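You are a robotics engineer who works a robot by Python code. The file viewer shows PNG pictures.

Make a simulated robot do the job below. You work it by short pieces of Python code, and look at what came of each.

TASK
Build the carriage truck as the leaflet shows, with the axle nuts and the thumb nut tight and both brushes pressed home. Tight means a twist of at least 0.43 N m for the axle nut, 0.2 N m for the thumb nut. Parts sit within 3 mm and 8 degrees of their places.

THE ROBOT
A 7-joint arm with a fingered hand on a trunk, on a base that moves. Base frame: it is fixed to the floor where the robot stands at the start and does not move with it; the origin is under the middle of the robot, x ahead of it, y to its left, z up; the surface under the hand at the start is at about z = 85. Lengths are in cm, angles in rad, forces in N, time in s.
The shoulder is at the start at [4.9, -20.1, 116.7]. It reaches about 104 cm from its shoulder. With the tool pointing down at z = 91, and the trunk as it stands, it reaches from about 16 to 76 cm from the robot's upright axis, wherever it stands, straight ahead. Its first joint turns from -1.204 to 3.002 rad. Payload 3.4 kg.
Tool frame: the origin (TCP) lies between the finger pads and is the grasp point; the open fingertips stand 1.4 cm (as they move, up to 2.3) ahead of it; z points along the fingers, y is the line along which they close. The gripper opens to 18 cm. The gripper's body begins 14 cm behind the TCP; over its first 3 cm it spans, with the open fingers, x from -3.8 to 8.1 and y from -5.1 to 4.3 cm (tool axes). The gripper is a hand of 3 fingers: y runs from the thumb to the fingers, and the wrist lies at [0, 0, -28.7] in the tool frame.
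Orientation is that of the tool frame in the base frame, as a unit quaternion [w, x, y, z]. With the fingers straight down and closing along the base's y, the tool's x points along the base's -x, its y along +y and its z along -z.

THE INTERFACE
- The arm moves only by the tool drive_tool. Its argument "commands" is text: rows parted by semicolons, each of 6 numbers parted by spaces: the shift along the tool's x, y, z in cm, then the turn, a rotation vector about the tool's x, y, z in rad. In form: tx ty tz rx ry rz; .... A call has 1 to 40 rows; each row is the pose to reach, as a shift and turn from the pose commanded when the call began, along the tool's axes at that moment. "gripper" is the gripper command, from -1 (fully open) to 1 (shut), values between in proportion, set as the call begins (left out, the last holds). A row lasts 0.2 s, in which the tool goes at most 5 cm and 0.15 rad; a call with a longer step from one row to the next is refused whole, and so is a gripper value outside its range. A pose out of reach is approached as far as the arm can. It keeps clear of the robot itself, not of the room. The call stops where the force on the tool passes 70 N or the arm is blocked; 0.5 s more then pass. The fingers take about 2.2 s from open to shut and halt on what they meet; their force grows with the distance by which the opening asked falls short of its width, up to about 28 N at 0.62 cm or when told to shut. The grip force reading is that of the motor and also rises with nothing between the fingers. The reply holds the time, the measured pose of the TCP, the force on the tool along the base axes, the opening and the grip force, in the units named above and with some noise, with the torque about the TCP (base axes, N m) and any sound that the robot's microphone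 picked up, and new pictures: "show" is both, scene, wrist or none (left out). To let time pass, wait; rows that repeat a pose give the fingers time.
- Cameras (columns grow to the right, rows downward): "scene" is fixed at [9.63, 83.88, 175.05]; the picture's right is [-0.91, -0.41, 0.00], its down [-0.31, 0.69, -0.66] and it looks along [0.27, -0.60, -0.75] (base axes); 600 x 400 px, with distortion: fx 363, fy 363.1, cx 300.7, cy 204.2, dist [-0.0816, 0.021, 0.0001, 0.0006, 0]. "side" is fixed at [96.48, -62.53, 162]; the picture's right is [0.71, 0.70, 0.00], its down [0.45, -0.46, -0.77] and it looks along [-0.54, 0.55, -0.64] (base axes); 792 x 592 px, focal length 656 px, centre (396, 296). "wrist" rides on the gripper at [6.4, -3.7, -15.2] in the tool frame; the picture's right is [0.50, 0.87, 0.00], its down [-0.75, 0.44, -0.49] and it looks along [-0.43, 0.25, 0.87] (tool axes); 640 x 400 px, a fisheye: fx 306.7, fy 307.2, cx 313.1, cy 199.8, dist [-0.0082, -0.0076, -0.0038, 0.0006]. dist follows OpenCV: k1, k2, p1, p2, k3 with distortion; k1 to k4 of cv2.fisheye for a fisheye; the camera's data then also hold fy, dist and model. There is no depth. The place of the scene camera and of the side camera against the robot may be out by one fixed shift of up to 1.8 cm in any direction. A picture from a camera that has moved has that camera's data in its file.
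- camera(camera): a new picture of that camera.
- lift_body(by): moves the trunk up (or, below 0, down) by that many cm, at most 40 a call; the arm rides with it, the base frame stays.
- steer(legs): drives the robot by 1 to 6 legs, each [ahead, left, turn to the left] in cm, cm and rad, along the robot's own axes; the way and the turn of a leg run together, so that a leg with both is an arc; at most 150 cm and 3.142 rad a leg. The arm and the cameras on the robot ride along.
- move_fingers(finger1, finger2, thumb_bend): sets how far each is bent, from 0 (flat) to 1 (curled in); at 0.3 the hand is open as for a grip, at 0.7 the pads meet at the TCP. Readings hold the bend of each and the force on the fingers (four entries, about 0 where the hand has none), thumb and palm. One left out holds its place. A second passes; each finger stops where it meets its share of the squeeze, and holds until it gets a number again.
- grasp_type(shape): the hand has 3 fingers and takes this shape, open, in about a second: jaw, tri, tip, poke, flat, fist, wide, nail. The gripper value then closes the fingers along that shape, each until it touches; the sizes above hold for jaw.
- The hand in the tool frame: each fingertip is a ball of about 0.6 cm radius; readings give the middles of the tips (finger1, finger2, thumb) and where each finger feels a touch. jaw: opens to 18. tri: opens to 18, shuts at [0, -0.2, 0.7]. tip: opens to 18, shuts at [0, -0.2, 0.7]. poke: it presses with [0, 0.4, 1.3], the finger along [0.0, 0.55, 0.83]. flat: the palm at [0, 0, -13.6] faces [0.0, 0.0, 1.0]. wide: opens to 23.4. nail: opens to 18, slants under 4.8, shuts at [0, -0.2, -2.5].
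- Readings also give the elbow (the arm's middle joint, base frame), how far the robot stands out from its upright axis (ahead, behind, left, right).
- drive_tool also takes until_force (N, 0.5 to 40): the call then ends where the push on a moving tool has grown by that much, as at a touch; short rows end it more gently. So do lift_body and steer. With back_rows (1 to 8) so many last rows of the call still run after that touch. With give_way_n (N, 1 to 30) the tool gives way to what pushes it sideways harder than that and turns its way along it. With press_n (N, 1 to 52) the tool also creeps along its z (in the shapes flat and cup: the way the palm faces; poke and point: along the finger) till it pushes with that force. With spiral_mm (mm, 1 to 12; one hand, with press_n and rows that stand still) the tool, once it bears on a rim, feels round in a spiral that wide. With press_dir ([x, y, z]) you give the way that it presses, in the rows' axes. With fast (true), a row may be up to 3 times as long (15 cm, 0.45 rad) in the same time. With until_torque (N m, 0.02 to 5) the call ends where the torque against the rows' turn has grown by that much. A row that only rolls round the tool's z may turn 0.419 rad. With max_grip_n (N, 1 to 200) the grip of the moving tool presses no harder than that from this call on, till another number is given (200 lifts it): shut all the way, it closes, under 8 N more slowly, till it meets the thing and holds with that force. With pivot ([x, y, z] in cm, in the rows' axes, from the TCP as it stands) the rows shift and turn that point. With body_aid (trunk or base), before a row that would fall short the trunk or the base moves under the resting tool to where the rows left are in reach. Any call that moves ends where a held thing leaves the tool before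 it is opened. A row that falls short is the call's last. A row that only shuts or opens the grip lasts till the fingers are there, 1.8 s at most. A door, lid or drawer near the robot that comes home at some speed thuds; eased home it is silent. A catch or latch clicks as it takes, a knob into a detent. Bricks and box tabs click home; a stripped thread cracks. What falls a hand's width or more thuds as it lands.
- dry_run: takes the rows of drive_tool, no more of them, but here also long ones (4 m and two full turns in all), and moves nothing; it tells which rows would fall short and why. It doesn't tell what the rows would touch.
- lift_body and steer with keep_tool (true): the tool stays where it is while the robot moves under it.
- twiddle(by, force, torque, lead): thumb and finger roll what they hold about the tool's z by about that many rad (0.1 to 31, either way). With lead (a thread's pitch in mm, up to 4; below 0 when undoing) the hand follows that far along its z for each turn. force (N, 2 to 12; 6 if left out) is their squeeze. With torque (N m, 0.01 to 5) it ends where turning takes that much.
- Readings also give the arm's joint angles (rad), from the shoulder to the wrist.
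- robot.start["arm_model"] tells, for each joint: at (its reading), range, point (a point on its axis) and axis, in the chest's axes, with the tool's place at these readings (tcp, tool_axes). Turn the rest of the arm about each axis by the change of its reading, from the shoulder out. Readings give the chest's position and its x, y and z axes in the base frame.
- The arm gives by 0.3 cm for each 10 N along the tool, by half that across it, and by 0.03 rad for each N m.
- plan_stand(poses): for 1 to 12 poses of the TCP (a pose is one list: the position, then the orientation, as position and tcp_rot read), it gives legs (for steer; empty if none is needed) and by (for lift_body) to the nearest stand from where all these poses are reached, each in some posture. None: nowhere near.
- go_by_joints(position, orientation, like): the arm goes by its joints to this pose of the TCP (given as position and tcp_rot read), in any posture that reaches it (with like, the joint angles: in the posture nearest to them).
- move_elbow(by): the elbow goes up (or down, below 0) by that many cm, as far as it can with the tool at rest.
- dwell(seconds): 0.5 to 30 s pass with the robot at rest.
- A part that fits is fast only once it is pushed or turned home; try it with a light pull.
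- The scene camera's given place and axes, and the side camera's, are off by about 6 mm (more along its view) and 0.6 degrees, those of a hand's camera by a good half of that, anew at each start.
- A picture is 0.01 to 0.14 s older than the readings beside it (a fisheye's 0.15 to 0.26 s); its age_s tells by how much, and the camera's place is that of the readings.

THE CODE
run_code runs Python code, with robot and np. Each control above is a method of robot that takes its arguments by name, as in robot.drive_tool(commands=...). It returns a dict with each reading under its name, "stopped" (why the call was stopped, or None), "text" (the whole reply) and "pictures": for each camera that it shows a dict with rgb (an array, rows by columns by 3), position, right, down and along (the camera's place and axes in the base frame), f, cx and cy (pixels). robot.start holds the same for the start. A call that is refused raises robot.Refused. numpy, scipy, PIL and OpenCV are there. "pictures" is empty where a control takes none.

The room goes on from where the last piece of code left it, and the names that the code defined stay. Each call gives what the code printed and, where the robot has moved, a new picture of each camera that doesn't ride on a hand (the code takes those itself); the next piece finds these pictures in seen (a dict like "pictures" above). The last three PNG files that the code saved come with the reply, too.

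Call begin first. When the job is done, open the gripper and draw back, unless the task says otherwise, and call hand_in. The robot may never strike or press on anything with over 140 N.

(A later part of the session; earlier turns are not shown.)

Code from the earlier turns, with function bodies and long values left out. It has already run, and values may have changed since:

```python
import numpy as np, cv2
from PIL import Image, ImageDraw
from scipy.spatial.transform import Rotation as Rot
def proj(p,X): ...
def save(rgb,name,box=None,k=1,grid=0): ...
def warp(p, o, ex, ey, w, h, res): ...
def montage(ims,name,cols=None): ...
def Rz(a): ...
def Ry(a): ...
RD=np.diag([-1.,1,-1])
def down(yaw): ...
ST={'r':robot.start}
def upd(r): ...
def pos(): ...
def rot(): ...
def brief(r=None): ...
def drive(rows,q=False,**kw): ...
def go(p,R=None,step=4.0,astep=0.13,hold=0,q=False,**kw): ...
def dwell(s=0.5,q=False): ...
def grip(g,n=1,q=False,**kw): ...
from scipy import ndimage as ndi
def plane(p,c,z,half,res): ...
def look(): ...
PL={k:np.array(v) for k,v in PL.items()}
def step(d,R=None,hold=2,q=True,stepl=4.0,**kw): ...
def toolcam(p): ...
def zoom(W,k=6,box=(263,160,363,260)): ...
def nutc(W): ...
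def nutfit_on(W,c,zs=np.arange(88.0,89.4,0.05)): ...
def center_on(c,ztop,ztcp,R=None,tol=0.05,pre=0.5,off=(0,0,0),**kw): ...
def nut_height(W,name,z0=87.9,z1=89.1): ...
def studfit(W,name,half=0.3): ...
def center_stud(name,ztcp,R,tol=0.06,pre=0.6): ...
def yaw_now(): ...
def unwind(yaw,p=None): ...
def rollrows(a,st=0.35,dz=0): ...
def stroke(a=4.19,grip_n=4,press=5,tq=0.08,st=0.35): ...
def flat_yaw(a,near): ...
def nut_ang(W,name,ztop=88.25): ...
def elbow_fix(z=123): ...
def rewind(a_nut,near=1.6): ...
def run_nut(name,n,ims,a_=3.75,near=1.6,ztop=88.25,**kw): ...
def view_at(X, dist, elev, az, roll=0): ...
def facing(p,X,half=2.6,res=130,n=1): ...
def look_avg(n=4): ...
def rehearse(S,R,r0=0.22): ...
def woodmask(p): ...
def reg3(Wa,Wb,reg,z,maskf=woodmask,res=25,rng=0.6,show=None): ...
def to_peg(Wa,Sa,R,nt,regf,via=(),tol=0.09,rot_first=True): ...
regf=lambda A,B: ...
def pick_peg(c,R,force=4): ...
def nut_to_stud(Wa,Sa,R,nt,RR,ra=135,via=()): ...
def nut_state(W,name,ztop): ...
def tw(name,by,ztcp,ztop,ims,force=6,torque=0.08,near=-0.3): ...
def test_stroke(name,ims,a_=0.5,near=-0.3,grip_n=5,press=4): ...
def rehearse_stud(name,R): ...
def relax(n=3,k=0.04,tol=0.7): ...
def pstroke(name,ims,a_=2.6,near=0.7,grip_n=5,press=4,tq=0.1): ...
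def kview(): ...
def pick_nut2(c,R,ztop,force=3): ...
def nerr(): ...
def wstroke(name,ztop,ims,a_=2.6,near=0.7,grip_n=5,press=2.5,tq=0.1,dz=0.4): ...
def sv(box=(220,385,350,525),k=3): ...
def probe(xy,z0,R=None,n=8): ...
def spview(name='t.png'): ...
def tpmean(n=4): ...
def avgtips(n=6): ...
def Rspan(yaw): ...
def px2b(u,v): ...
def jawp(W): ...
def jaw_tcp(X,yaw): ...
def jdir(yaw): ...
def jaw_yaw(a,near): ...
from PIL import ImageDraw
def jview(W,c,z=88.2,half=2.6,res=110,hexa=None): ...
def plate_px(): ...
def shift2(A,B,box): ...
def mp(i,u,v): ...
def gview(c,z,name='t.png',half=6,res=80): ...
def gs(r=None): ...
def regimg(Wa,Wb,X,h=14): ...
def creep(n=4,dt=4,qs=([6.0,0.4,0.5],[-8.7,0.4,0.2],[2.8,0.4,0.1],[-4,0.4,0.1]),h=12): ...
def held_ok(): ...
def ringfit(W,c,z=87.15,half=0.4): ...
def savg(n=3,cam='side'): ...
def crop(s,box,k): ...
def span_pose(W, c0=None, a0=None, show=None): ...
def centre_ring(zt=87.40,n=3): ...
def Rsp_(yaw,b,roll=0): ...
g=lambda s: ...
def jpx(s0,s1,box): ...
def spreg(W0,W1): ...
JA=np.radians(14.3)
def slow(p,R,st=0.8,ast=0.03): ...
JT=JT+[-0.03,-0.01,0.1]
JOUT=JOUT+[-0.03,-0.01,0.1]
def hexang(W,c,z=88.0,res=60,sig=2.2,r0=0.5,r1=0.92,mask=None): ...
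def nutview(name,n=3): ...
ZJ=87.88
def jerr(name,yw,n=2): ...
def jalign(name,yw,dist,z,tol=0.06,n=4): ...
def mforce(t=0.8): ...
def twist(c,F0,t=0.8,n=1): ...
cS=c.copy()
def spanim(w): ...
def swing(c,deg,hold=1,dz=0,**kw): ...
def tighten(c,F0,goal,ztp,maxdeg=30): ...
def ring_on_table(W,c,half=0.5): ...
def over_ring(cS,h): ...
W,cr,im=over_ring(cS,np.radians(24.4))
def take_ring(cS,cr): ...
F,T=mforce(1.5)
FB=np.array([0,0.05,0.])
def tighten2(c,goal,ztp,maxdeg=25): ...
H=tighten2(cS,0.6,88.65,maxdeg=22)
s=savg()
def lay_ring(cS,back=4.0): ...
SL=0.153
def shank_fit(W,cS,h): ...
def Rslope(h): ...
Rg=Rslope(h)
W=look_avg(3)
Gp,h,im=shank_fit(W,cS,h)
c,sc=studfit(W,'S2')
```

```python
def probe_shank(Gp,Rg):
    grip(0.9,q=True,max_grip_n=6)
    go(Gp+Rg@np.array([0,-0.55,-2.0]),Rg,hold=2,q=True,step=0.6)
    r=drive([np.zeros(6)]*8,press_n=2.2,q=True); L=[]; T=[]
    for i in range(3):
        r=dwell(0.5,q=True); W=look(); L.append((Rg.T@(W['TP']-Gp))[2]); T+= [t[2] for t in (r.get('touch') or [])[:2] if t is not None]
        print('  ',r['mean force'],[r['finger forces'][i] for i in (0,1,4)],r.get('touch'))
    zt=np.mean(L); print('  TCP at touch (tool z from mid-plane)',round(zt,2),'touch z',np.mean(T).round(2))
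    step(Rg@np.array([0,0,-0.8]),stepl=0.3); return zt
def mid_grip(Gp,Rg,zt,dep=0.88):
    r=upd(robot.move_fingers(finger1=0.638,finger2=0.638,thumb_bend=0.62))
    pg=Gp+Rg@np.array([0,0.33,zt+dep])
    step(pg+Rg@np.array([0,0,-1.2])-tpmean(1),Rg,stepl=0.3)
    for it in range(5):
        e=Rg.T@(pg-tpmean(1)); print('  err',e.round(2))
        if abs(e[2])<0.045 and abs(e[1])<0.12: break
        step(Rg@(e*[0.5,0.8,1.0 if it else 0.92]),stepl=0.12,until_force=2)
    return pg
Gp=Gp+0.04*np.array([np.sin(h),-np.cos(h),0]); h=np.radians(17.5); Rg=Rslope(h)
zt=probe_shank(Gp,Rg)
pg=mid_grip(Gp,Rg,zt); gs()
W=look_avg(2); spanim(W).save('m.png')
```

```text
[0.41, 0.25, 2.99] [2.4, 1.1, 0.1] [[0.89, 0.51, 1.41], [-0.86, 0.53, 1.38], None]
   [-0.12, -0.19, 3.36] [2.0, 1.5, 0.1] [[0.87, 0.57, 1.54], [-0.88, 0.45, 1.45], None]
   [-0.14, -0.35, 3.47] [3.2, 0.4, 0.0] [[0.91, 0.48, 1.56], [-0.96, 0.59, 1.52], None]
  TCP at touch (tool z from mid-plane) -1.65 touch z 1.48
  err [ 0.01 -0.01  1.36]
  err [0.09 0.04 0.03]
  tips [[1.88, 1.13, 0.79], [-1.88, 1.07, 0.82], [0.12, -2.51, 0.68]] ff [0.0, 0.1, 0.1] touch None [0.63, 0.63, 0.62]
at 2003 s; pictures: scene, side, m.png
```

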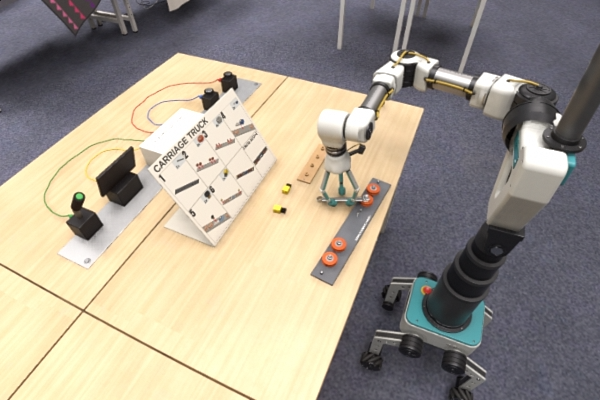

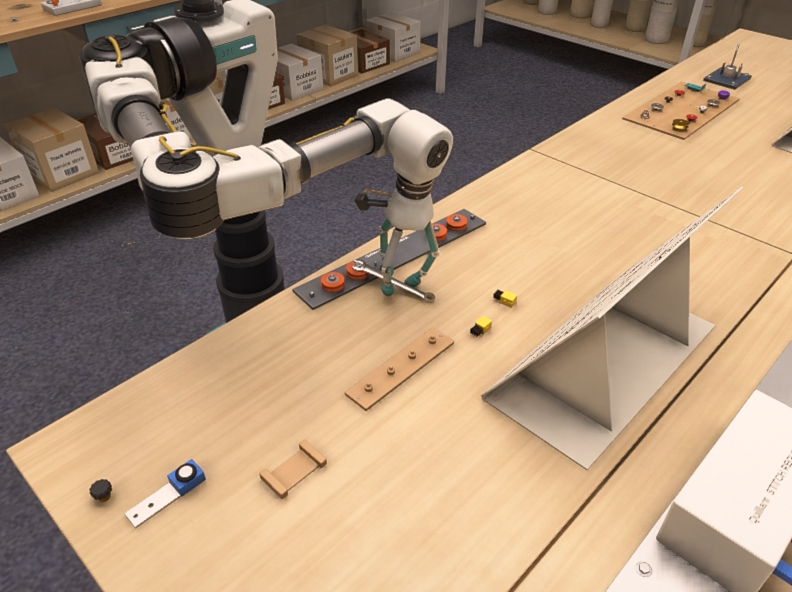

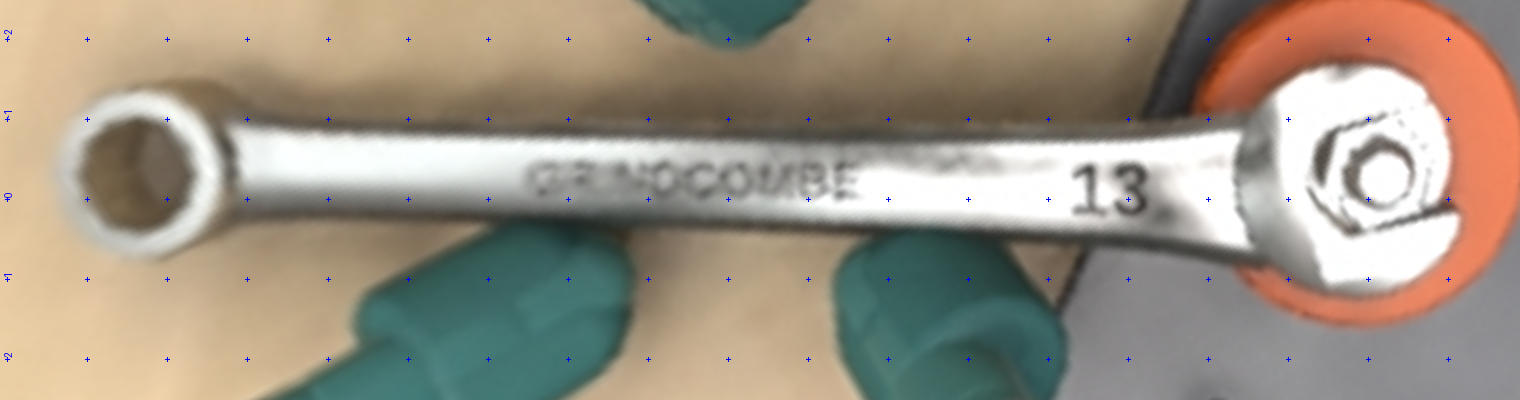

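```python
def thumb_close(b0=0.645,f=2.7):
    b=b0
    while b<0.71:
        r=upd(robot.move_fingers(thumb_bend=float(round(b,3)))); ff=r['finger forces']
        if ff[4]>0.3: print(round(b,3),end=''); gs()
        if ff[4]>f: break
        b+=0.012 if (ff[4]<0.3 and b<0.66) else 0.005
    return b
b=thumb_close()
print(mforce(1)); W=look_avg(2); ims=[spanim(W)]
def level_about(cS,h,b_from,b_to,dz=0):
    P=np.array([cS[0],cS[1],87.9]); R0=rot(); pv=R0.T@(P-pos()); rows=[]; n=14
    for i in range(n):
        f=(i+1)/n; dR=Ry((b_to-b_from)*f); rows.append(np.r_[pv-dR@pv+R0.T@np.array([0,0,dz*f]),Rot.from_matrix(dR).as_rotvec()])
    return drive(rows+[rows[-1]]*2,until_force=3)
r=level_about(cS,h,SL,0,dz=0.0); gs(); print(mforce(1))
W=look_avg(2); ims.append(spanim(W)); print(jawp(W)); montage(ims,'m.png',1)
s=savg(); save(s['rgb'],'s.png',box=(335,250,455,305),k=8)
```

```text
0.674  tips [[2.02, 1.01, 0.71], [-1.88, 1.07, 0.82], [-0.04, -1.52, 0.71]] ff [0.8, 0.1, 0.8] touch [[1.94, 0.49, 0.68], None, [0.02, -0.88, 0.67]] [0.63, 0.63, 0.66]
0.679  tips [[1.94, 1.18, 0.72], [-1.88, 1.07, 0.82], [-0.02, -1.31, 0.76]] ff [0.3, 0.4, 1.3] touch [[1.98, 0.58, 0.71], [-1.83, 0.65, 0.8], [0.04, -0.84, 0.78]] [0.63, 0.63, 0.68]
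0.684  tips [[1.83, 1.0, 0.69], [-1.96, 1.04, 0.84], [0.0, -1.23, 0.74]] ff [2.0, 1.9, 3.7] touch [[1.94, 0.57, 0.73], [-1.9, 0.6, 0.85], [0.02, -0.72, 0.73]] [0.63, 0.63, 0.67]
(array([-0.21,  0.19,  0.4 ]), array([ 0.03, -0.02, -0.01]))
t 2014.5 p [29.36, 4.99, 88.93] z [ 0.006  0.001 -1.   ] yaw 0.305 F [-0.1, -0.1, -0.4] T [0.03, 0.03, -0.02] gap 1.43 gf 3.0 ff [2.0, 2.0, 0.0, 0.0, 3.8, 0.1] stop None
  tips [[1.83, 1.0, 0.69], [-2.03, 1.08, 0.8], [0.0, -1.23, 0.74]] ff [2.0, 2.0, 3.8] touch [[1.88, 0.65, 0.69], [-1.97, 0.56, 0.72], [0.02, -0.84, 0.71]] [0.63, 0.63, 0.67]
(array([-0.02, -0.01, -0.96]), array([ 0.03, -0.04,  0.01]))
[21.837  2.387 88.022]
at 2016 s; pictures: scene, side, m.png, s.png
```

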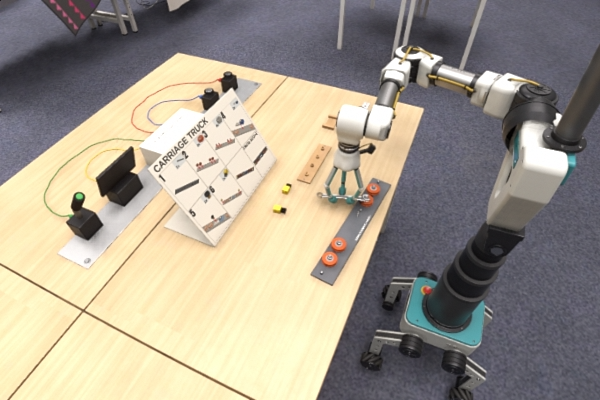

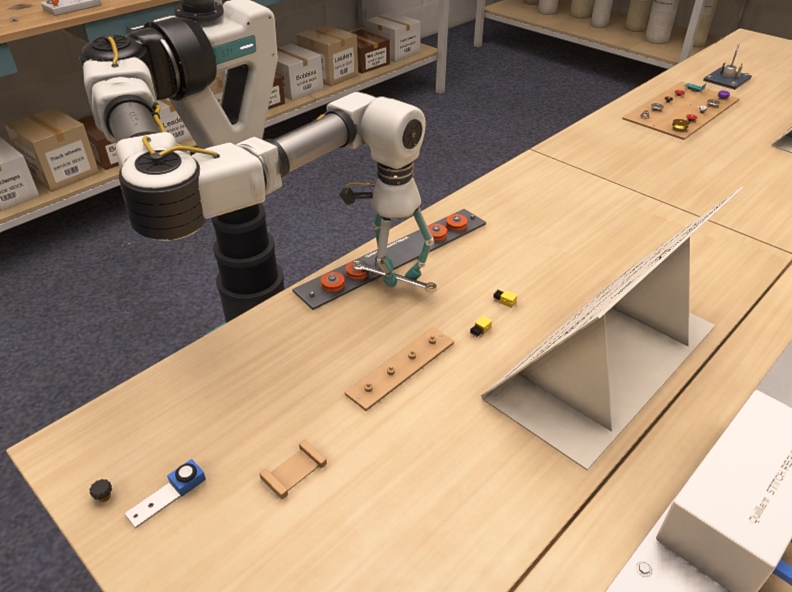

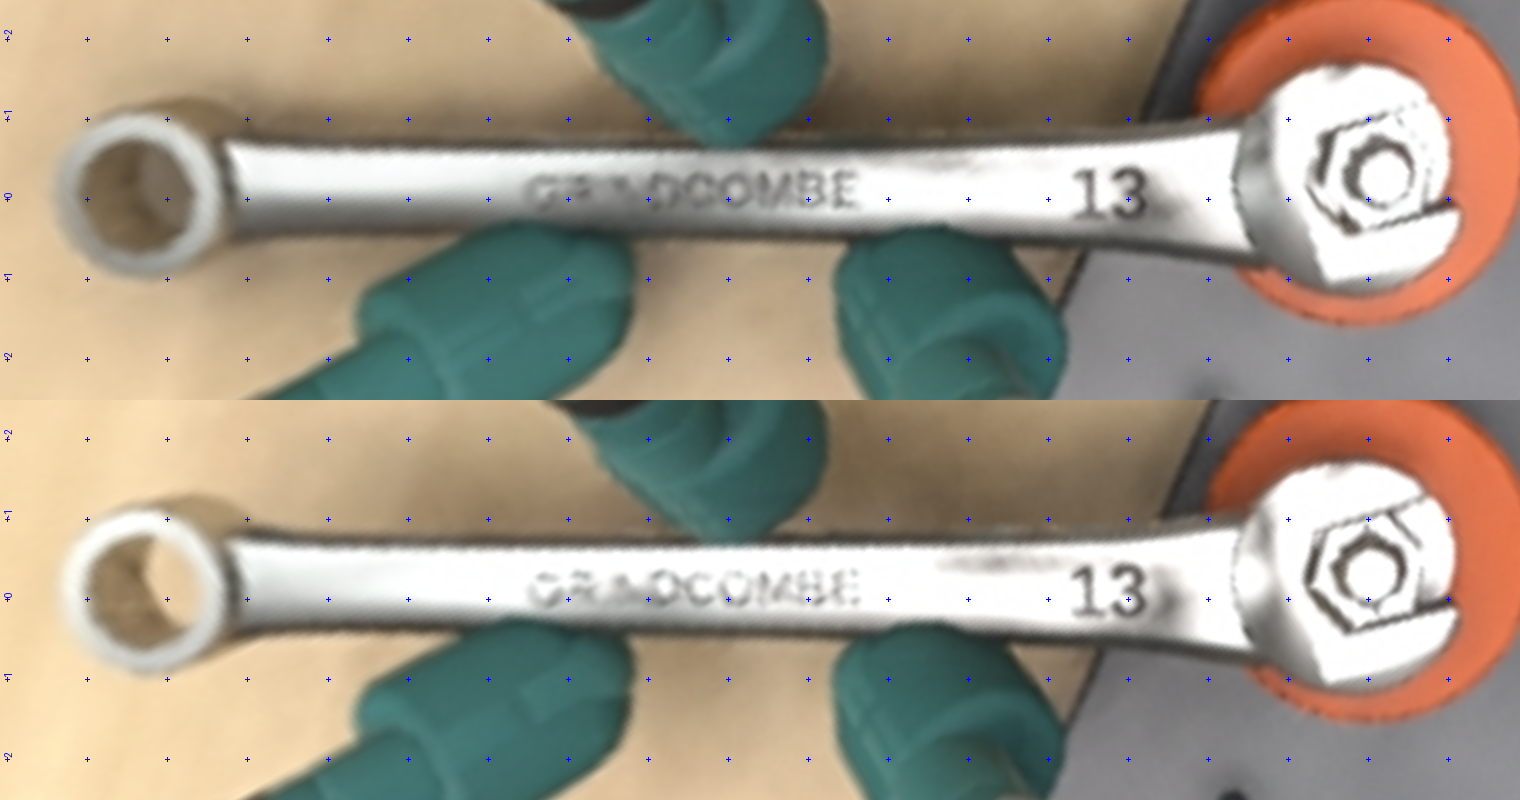

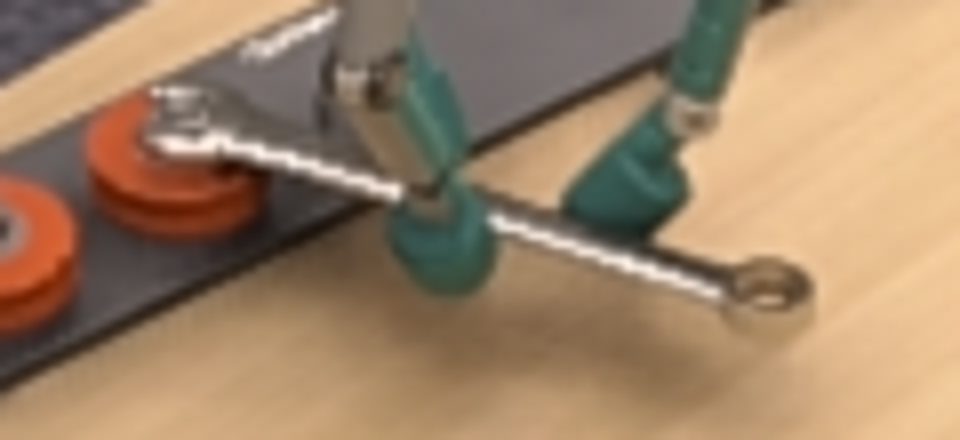

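```python
JT0=JT-[-0.03,-0.01,0.1]; JOUT0=JOUT-[-0.03,-0.01,0.1]; JA0=np.radians(14.3)
def jaw_fit(W,zt=0.71):
    global JT,JOUT,JA
    T=toolcam(W); res=60; H=2.4; c=RD@JT0
    ztop_=-(zt-0.25)
    a=np.log(plane(T,c,ztop_,H,res).astype(np.float32).mean(2)+30); G=np.sqrt(ndi.gaussian_gradient_magnitude(a,1.6))
    Q=(JOUT0-JT0)[:,:2]*[-1,1]
    def dens(idx,n=8): return np.vstack([np.linspace(Q[i],Q[j],n) for i,j in zip(idx[:-1],idx[1:])])
    P=np.vstack([dens([0,1,2,3,4,5,6]),dens([6,7,8,9,10,11]),dens([12,13,14,15,0])]); best=(-1,)
    for th in np.radians(np.arange(-3,3.01,0.5)):
        Pr=P@np.array([[np.cos(th),np.sin(th)],[-np.sin(th),np.cos(th)]])
        for dx in np.arange(-0.4,0.41,0.02):
            for dy in np.arange(-0.4,0.41,0.02):
                sc=G[np.rint((H-Pr[:,0]-dx)*res).astype(int),np.rint((H-Pr[:,1]-dy)*res).astype(int)].mean()
                if sc>best[0]: best=(sc,dx,dy,th)
    sc,dx,dy,th=best
    JT=np.array([JT0[0]-dx,JT0[1]+dy,zt]); JOUT=JOUT0-JT0+JT
    JA=JA0-dy/8.0   # the shank turns about the grip
    print('  jaw fit',round(dx,2),round(dy,2),'th',round(np.degrees(th),1),'JA',round(np.degrees(JA),1),round(sc,3))
r=step(-jdir(yaw_now())*2.4,stepl=0.1,until_force=3,q=False); gs()
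ALP=-0.02
yw=jaw_yaw(np.radians(18),0.5)
X=PL['S1']-2.6*jdir(yw); X[2]=88.7; pt=jaw_tcp(X,yw)
slow(pos()+[0.3,0,0.7],Rspan(yaw_now()),st=0.2)
slow(pt,Rspan(yw),st=0.5)
W=look_avg(4); jaw_fit(W,0.63); 
def jaw_height(name,ims):
    W=look(); s=savg(); c,sc=studfit(W,name); J=jawp(W); a=proj(s,c)[0]+SOFF; b=proj(s,J+[0,0,0.25])[0]+SOFF
    box=(int(a[0])-16,int(a[1])-14,int(a[0])+34,int(a[1])+14); im=crop(s,box,14); d=ImageDraw.Draw(im)
    for q in [c]+[W['TP']+W['TR']@o for o in JOUT]:
        u_,v_=(proj(s,q)[0]+SOFF-box[:2]+0.5)*14; d.ellipse([u_-2,v_-2,u_+2,v_+2],fill=(0,0,255))
    ims.append(im)
SOFF=np.array([4.6,4.7]); ims=[jview(W,PL['S1']-1.2*jdir(yw),half=3,res=100)]; jaw_height('S1',ims)
W,c,Xn,a,hh=nutview('S1'); montage(ims,'m.png')
```

```text
t 2020.9 p [31.51, 6.38, 88.75] z [ 0.006  0.001 -1.   ] yaw 0.305 F [-0.6, 0.3, -0.9] T [0.03, -0.01, 0.02] gap 1.43 gf 4.0 ff [2.1, 1.8, 0.0, 0.1, 3.8, 0.0] stop None
  tips [[1.83, 1.0, 0.69], [-2.03, 1.08, 0.8], [0.0, -1.23, 0.74]] ff [2.1, 1.8, 3.8] touch [[1.84, 0.59, 0.69], [-2.06, 0.49, 0.76], [0.04, -0.76, 0.73]] [0.63, 0.63, 0.67]
t 2022.2 p [31.59, 6.3, 89.47] z [-0.015  0.018 -1.   ] yaw 0.305 F [0.2, 0.0, -0.9] T [0.0, -0.03, -0.02] gap 1.43 gf 3.9 ff [2.1, 1.8, 0.0, 0.1, 3.8, 0.1] stop None
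  tips [[1.83, 1.0, 0.69], [-2.03, 1.08, 0.8], [0.0, -1.23, 0.74]] ff [2.1, 1.8, 3.8] touch [[1.92, 0.57, 0.72], [-2.02, 0.49, 0.83], [-0.03, -0.83, 0.68]] [0.63, 0.63, 0.67]
t 2024.8 p [29.53, 3.0, 89.37] z [-0.008  0.02  -1.   ] yaw 0.584 F [-0.1, -0.7, -0.2] T [-0.01, -0.03, -0.01] gap 1.43 gf 4.2 ff [2.1, 1.8, 0.1, 0.0, 3.9, 0.0] stop None
  tips [[1.83, 1.0, 0.69], [-2.03, 1.08, 0.8], [0.0, -1.23, 0.74]] ff [2.1, 1.8, 3.9] touch [[1.9, 0.56, 0.67], [-2.03, 0.44, 0.8], [0.06, -0.79, 0.69]] [0.63, 0.63, 0.67]
  jaw fit -0.1 -0.18 th 0.0 JA 15.6 0.256
S1 stud [21.12 -3.58] 0.27 hex [21.09 -3.53] 16.0 0.37 grad [16.46  0.53] jaw [22.91 -1.77 88.74]
at 2025 s; pictures: scene, side, m.png
```

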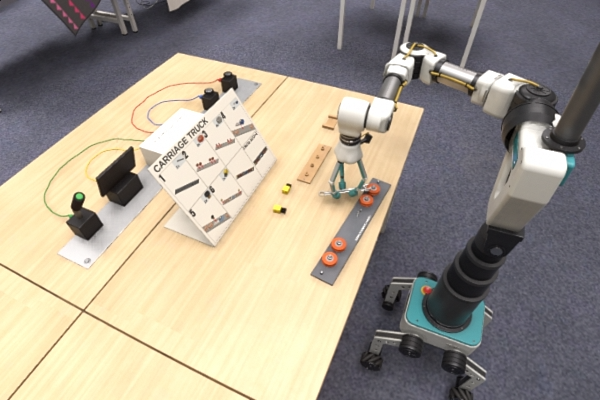

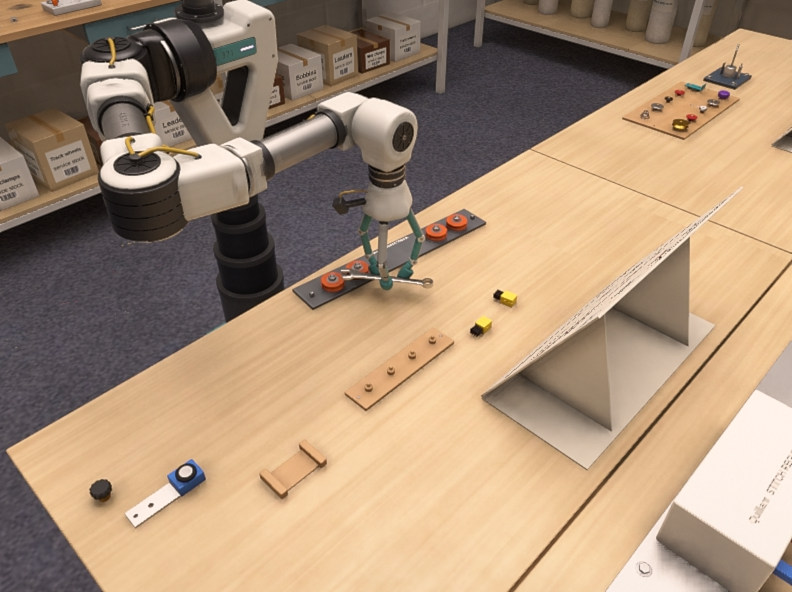

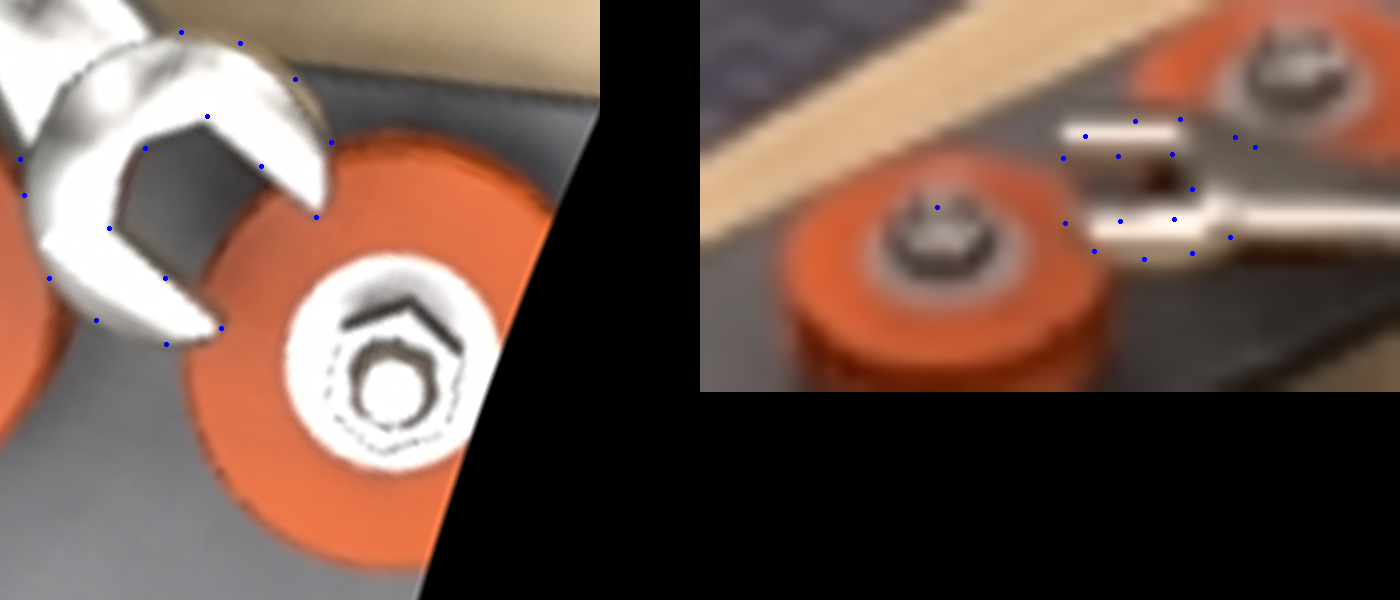

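```python
import inspect
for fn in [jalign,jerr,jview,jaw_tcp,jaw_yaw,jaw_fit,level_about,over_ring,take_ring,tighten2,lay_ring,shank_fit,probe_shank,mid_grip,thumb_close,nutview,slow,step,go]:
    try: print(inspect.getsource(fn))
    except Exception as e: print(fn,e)
print(pos(),yaw_now(),JT,JA,ALP)
```

```text
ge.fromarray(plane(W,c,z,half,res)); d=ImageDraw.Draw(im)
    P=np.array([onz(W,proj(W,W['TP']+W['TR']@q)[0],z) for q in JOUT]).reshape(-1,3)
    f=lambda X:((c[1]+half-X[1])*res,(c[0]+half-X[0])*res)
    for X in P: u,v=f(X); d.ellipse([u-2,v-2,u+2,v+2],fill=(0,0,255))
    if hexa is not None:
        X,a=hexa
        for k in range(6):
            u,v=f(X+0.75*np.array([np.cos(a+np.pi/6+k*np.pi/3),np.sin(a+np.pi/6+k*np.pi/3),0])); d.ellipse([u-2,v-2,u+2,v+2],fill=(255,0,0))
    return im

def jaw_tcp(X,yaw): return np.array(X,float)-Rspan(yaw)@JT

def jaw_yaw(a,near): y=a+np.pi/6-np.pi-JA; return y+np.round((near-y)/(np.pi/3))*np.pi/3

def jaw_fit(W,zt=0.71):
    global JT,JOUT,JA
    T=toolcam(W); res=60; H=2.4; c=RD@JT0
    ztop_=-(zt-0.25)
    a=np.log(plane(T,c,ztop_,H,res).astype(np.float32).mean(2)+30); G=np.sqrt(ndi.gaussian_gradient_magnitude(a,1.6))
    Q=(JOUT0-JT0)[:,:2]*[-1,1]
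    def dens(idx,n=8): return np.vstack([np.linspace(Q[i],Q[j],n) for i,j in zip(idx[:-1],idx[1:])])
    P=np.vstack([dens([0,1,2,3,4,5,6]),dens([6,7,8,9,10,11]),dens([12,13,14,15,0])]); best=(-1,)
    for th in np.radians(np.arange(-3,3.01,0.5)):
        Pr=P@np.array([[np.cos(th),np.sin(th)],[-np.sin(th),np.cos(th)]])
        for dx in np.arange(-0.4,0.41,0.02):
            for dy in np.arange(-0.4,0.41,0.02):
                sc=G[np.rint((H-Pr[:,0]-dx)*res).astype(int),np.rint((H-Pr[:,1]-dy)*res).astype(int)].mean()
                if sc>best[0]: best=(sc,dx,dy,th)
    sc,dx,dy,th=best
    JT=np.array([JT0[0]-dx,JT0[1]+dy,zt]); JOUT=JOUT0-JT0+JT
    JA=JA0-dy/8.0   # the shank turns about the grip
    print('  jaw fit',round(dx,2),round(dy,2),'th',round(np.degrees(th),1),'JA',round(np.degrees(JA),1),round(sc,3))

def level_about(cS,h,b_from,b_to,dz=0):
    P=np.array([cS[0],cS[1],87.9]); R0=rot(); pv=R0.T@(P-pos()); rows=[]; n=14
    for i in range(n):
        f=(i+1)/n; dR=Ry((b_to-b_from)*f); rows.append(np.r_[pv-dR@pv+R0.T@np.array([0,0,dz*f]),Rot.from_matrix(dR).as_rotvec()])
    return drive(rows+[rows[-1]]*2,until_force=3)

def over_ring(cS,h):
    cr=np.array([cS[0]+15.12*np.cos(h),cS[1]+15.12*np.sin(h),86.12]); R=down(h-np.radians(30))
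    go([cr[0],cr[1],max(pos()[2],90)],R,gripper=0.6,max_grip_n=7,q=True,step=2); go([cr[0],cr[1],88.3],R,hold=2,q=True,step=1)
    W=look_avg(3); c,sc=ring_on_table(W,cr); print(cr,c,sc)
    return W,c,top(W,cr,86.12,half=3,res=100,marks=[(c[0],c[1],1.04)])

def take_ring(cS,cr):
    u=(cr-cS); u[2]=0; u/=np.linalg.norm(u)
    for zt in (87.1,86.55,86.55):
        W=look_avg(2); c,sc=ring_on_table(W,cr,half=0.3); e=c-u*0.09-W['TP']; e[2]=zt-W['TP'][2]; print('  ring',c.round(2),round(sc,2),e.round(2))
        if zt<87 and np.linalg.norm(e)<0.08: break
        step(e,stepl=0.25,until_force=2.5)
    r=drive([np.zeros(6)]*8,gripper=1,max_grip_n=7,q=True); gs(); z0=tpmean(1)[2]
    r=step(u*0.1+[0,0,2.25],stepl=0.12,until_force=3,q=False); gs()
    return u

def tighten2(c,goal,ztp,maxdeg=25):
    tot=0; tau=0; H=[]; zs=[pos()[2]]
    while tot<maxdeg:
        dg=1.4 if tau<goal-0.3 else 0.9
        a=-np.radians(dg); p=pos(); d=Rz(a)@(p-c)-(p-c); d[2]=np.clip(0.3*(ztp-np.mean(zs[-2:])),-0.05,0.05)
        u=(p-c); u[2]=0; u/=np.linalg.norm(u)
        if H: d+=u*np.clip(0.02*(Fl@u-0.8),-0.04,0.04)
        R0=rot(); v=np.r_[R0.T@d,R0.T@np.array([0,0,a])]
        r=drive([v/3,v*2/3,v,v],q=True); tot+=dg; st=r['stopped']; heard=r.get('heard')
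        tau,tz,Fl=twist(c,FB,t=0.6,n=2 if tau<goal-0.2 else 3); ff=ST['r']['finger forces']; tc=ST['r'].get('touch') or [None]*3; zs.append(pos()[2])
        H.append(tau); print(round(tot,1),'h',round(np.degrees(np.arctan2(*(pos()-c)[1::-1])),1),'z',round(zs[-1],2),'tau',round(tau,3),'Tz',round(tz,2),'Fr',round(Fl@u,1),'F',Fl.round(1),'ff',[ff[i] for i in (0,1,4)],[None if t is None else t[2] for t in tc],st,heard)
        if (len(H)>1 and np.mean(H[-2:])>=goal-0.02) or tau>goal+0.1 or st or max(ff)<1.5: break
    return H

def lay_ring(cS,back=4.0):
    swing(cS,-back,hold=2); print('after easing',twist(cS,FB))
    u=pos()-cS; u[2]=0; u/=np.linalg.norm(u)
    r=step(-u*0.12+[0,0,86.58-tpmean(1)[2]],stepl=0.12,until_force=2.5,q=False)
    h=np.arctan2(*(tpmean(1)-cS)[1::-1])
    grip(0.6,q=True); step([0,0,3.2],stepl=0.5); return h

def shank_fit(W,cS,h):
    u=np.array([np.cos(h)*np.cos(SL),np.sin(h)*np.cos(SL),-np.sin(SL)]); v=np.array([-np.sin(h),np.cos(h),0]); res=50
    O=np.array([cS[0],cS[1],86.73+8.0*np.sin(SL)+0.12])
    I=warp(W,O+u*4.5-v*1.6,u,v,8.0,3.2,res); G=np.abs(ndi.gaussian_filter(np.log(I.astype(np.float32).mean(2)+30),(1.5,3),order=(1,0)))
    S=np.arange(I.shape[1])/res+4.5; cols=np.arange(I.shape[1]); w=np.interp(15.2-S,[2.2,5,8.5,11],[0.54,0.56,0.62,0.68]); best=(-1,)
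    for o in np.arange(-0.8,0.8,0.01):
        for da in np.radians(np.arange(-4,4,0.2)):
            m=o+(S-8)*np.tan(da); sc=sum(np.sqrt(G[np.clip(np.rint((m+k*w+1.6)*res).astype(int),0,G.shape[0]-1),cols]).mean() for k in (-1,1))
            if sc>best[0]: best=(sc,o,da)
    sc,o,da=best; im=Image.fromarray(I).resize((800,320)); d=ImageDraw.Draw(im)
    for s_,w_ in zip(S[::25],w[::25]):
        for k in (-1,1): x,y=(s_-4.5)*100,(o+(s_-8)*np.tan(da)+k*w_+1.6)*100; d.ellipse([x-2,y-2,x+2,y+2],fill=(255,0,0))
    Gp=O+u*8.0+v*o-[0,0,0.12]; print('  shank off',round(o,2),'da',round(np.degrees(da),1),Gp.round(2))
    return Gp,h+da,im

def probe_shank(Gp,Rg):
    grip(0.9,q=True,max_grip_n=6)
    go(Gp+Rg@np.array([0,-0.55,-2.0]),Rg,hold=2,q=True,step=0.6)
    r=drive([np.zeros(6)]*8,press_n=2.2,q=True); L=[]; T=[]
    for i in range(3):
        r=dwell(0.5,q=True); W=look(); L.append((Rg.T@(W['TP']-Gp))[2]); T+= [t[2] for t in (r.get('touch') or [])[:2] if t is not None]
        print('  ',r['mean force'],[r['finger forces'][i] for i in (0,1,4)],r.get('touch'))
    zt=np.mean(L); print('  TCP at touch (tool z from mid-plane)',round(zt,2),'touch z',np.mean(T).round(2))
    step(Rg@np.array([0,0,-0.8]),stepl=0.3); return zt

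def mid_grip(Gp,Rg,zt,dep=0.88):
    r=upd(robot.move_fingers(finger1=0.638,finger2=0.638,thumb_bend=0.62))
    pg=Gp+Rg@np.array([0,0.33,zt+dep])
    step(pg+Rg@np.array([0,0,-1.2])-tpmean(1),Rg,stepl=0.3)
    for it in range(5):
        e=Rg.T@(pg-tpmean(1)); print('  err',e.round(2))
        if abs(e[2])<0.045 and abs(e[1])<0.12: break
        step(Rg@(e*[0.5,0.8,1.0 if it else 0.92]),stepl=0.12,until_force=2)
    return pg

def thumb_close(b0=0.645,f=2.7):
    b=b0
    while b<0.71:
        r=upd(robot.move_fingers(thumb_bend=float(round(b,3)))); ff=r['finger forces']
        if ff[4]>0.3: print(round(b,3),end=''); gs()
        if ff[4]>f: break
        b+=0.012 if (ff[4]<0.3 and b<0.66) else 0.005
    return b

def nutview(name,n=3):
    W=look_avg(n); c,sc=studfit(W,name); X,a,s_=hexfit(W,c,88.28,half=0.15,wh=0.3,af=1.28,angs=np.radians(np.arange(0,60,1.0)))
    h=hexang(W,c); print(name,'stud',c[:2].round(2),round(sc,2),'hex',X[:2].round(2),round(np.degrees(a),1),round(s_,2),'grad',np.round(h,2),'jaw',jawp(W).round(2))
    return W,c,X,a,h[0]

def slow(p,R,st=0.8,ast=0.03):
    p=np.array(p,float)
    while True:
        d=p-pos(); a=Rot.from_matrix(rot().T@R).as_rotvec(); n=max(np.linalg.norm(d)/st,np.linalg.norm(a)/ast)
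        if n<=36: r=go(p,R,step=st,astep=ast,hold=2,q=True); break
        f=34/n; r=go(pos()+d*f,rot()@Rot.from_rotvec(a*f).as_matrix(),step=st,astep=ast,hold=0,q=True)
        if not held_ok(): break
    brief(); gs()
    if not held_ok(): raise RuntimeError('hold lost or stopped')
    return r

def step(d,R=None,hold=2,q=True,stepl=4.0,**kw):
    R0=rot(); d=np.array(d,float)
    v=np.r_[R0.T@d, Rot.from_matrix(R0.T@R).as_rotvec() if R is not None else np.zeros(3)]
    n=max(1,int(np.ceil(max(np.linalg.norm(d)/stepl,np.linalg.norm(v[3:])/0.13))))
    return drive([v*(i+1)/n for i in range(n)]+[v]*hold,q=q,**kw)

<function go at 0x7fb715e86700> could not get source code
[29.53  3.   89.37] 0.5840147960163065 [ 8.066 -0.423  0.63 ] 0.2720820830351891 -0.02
at 2025 s; pictures: none, as the robot has not moved
```

```python
W,c,X,a,hh=nutview('S1'); gs()
yw=jaw_yaw(np.radians(16.5),0.5); print(yw,ZJ)
save(Image.fromarray(W['rgb']) if isinstance(W,dict) and 'rgb' in W else W,'w.png') if False else None
Image.fromarray(W['rgb'].astype(np.uint8)).save('w.png')
```

```text
S1 stud [21.12 -3.58] 0.27 hex [21.09 -3.53] 16.0 0.37 grad [16.44  0.53] jaw [22.91 -1.77 88.74]
  tips [[1.83, 1.0, 0.69], [-2.03, 1.08, 0.8], [0.0, -1.23, 0.74]] ff [2.1, 1.8, 3.9] touch [[1.9, 0.56, 0.67], [-2.03, 0.44, 0.8], [0.06, -0.79, 0.69]] [0.63, 0.63, 0.67]
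0.5394960191421743 87.88
at 2025 s; pictures: w.png
```

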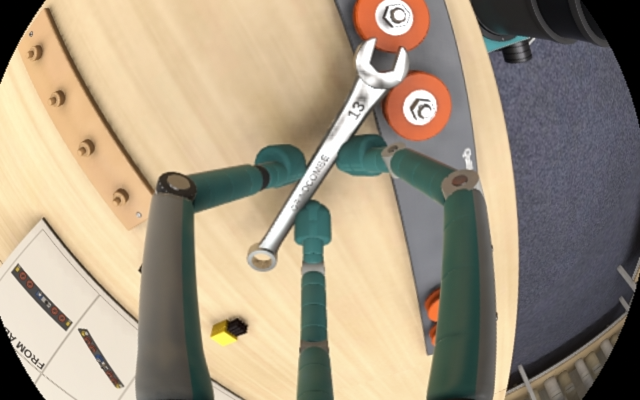

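```python
yw=0.548
W,c=jalign('S1',yw,2.0,88.2,tol=0.12,n=2)
W,c=jalign('S1',yw,1.8,ZJ)
W,c,ea,el,jz,sc=jerr('S1',yw); print(ea,el,jz,sc); gs(); print(mforce())
save(jview(W,c,hexa=(c,np.radians(16.5))),'j.png')
```

```text
along 2.54 lat -0.08 z 88.74 yaw -2.1 0.26
  along 1.97 lat -0.01 z 88.32 yaw -0.6 0.28
  along 1.97 lat -0.07 z 88.04 yaw 0.2 0.27
  along 1.85 lat 0.0 z 88.06 yaw 0.2 0.28
  along 1.78 lat 0.04 z 87.79 yaw 0.2 0.27
  along 1.81 lat -0.01 z 87.94 yaw -0.2 0.27
1.8082677575035166 -0.00776989429929589 87.9356558234159 0.2623826581984884
  tips [[1.83, 1.0, 0.69], [-2.03, 1.08, 0.8], [0.0, -1.23, 0.74]] ff [2.2, 1.8, 3.9] touch [[1.89, 0.57, 0.68], [-1.98, 0.46, 0.79], [-0.03, -0.82, 0.7]] [0.63, 0.63, 0.67]
(array([ 0.22,  0.11, -0.62]), array([ 0.01, -0.02,  0.  ]))
at 2031 s; pictures: scene, side, j.png
```

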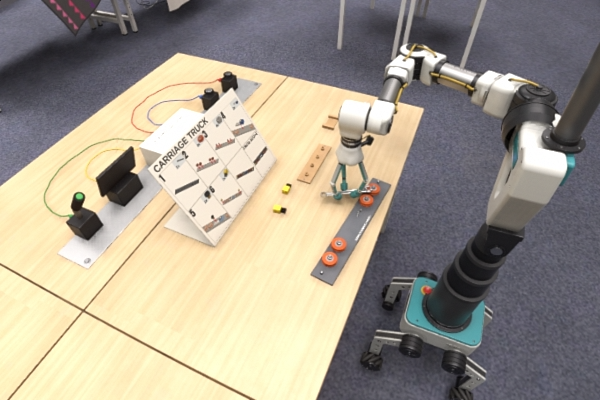

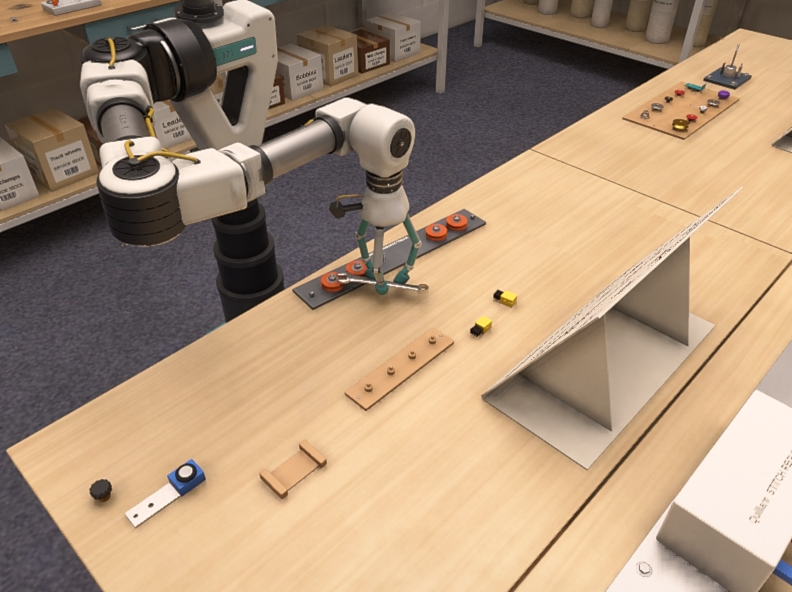

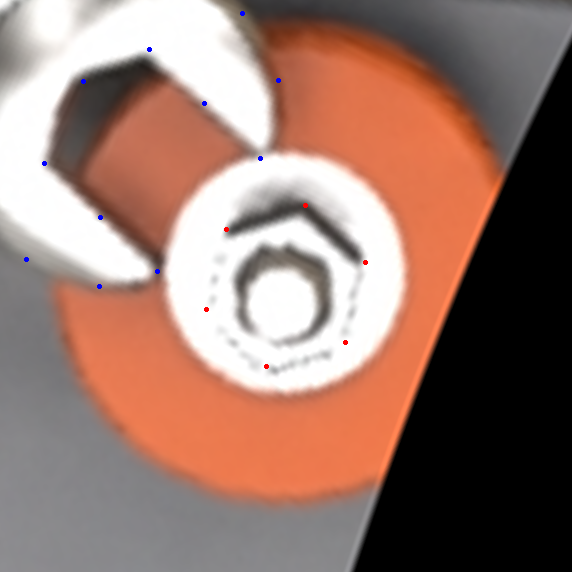

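```python
def slide_on(name,yw,a):
    ims=[]
    for k in range(6):
        W,c,ea,el,jz,sc=jerr(name,yw); F,T=mforce(); print(' along',round(ea,2),'lat',round(el,2),'z',round(jz,2),'F',F.round(1),round(sc,2))
        if ea<0.1 or not held_ok(): break
        d=jdir(yw); l=np.array([-d[1],d[0],0])
        r=step(d*min(0.45,ea)+l*np.clip(el*0.6,-0.05,0.05)*(ea>0.8),stepl=0.06,hold=1,until_force=2.2)
        if r['stopped']:
            print(r['stopped']); W,c,ea,el,jz,sc=jerr(name,yw); print(ea,el,jz,mforce()); break
    gs(); save(jview(W,c,hexa=(c,a)),'j.png'); return W,c,ea
W,cS,ea=slide_on('S1',yw,np.radians(16.5))
```

```text
along 1.81 lat 0.01 z 87.9 F [-0.1  0.  -0.7] 0.26
 along 1.29 lat -0.01 z 87.94 F [ 0.2 -0.2 -0.7] 0.28
 along 0.9 lat 0.01 z 88.0 F [-0.1 -0.1 -0.9] 0.28
 along 0.55 lat -0.06 z 88.01 F [-0.3  0.3 -0.7] 0.28
 along -0.02 lat 0.03 z 88.0 F [ 0.1  0.1 -0.7] 0.28
  tips [[1.83, 1.0, 0.69], [-2.03, 1.08, 0.8], [0.0, -1.23, 0.74]] ff [2.1, 1.8, 3.9] touch [[1.94, 0.64, 0.7], [-2.01, 0.48, 0.76], [-0.06, -0.82, 0.64]] [0.63, 0.63, 0.67]
at 2043 s; pictures: scene, side, j.png
```

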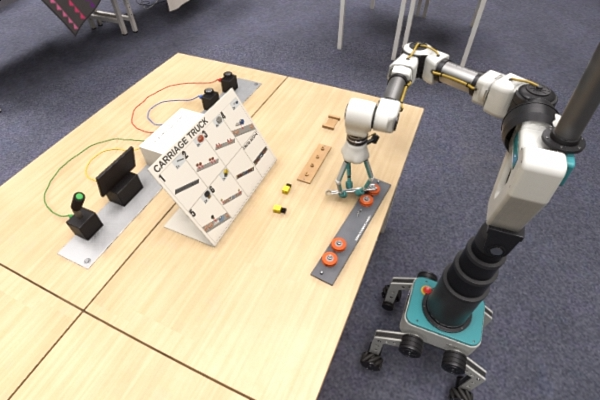

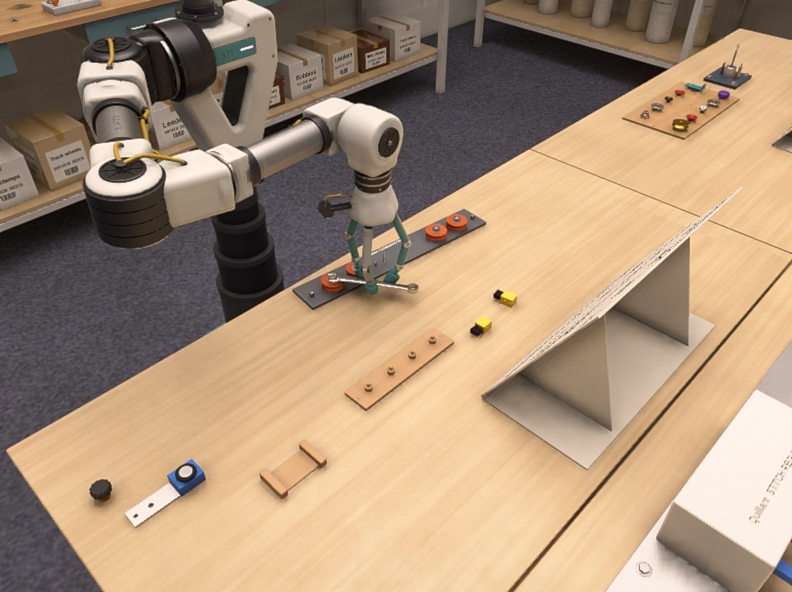

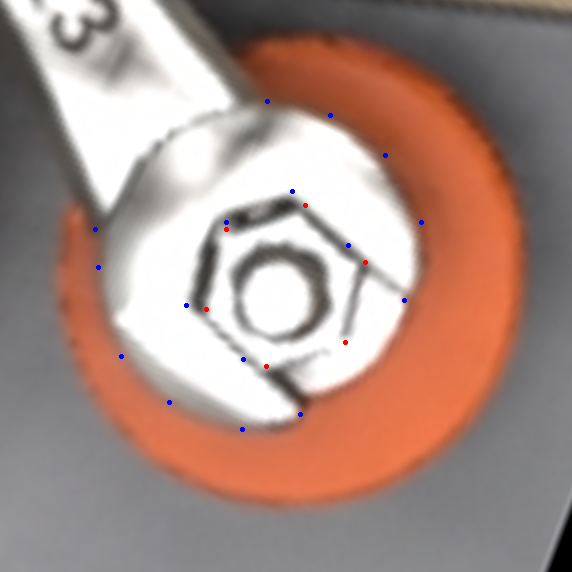

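```python
def lay_down(cS):
    h=np.arctan2(*(tpmean(1)-cS)[1::-1]); h=yaw_now()
    r=level_about(cS,h,0,SL,dz=-0.1); gs(); print(mforce())
    W=look_avg(2)
    ring_=W['TP']+W['TR']@(JT+np.array([-15.12,0,0])+np.array([0,0,15.12*ALP*0])); print('ring z',ring_.round(2),'jaw',jawp(W).round(2))
    return h,W
h,W=lay_down(cS); Image.fromarray(W['rgb'].astype(np.uint8)).save('w.png'); sv((280,230,460,330),5)
```

```text
t 2046.7 p [27.72, 1.21, 87.42] z [-0.126 -0.054 -0.991] yaw 0.554 F [0.5, 0.2, 2.3] T [-0.03, 0.02, 0.01] gap 1.43 gf 4.4 ff [2.4, 2.0, 0.0, 0.1, 4.1, 0.1] stop stopped in row 14: the force on the tool changed by as much as was asked; the commanded pose now lies on the row's line, as far along as the tool got
  tips [[1.74, 0.98, 0.71], [-2.08, 1.02, 0.95], [0.0, -1.23, 0.74]] ff [2.4, 2.0, 4.1] touch [[1.77, 0.57, 0.71], [-1.99, 0.59, 0.76], [0.01, -0.8, 0.69]] [0.64, 0.63, 0.67]
(array([0.42, 0.37, 0.75]), array([0.  , 0.02, 0.  ]))
ring z [33.77  4.25 85.81] jaw [21.04 -3.61 88.01]
at 2047 s; pictures: scene, side, w.png
```

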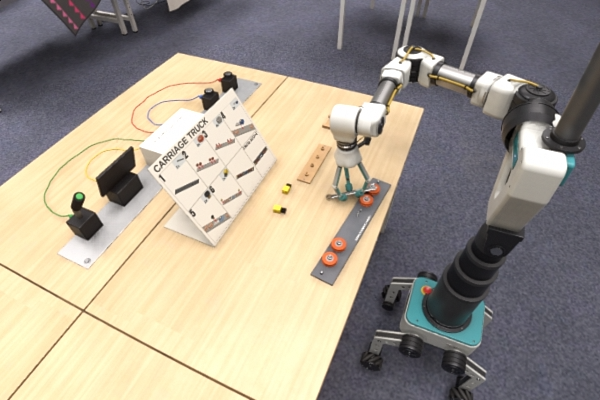

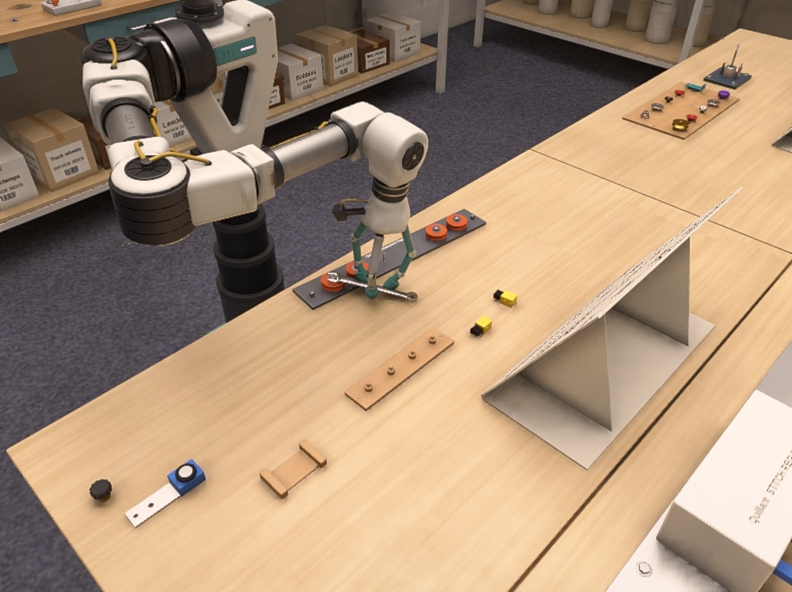

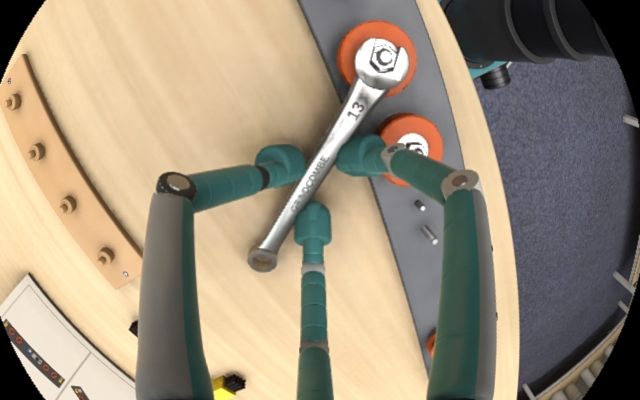

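```python
def let_go():
    for b in (0.665,0.65,0.63): upd(robot.move_fingers(thumb_bend=b))
    gs(); upd(robot.move_fingers(finger1=0.61,finger2=0.61)); gs()
    step([0,0,2.5],stepl=0.3,until_force=3); brief()
let_go()
h=np.arctan2(4.25+3.58,33.77-21.12)
W,cr,im=over_ring(cS,h); save(im,'r.png'); Image.fromarray(W['rgb'].astype(np.uint8)).save('w.png')
```

```text
tips [[1.92, 1.12, 0.69], [-2.01, 1.02, 0.67], [0.02, -2.21, 0.75]] ff [0.1, 0.0, 0.1] touch None [0.63, 0.63, 0.63]
  tips [[2.3, 1.3, 0.69], [-2.31, 1.33, 0.67], [0.02, -2.21, 0.75]] ff [0.0, 0.1, 0.0] touch None [0.61, 0.61, 0.63]
t 2053.4 p [27.89, 1.0, 90.12] z [-0.13  -0.068 -0.989] yaw 0.553 F [0.6, 0.4, 0.3] T [0.01, 0.0, -0.02] gap 2.72 gf 0.0 ff [0.0, 0.1, 0.0, 0.1, 0.1, 0.1] stop None
[33.992  4.355 86.12 ] [33.875  4.589 86.12 ] 0.12995075747685772
at 2056 s; pictures: scene, side, r.png, w.png
```

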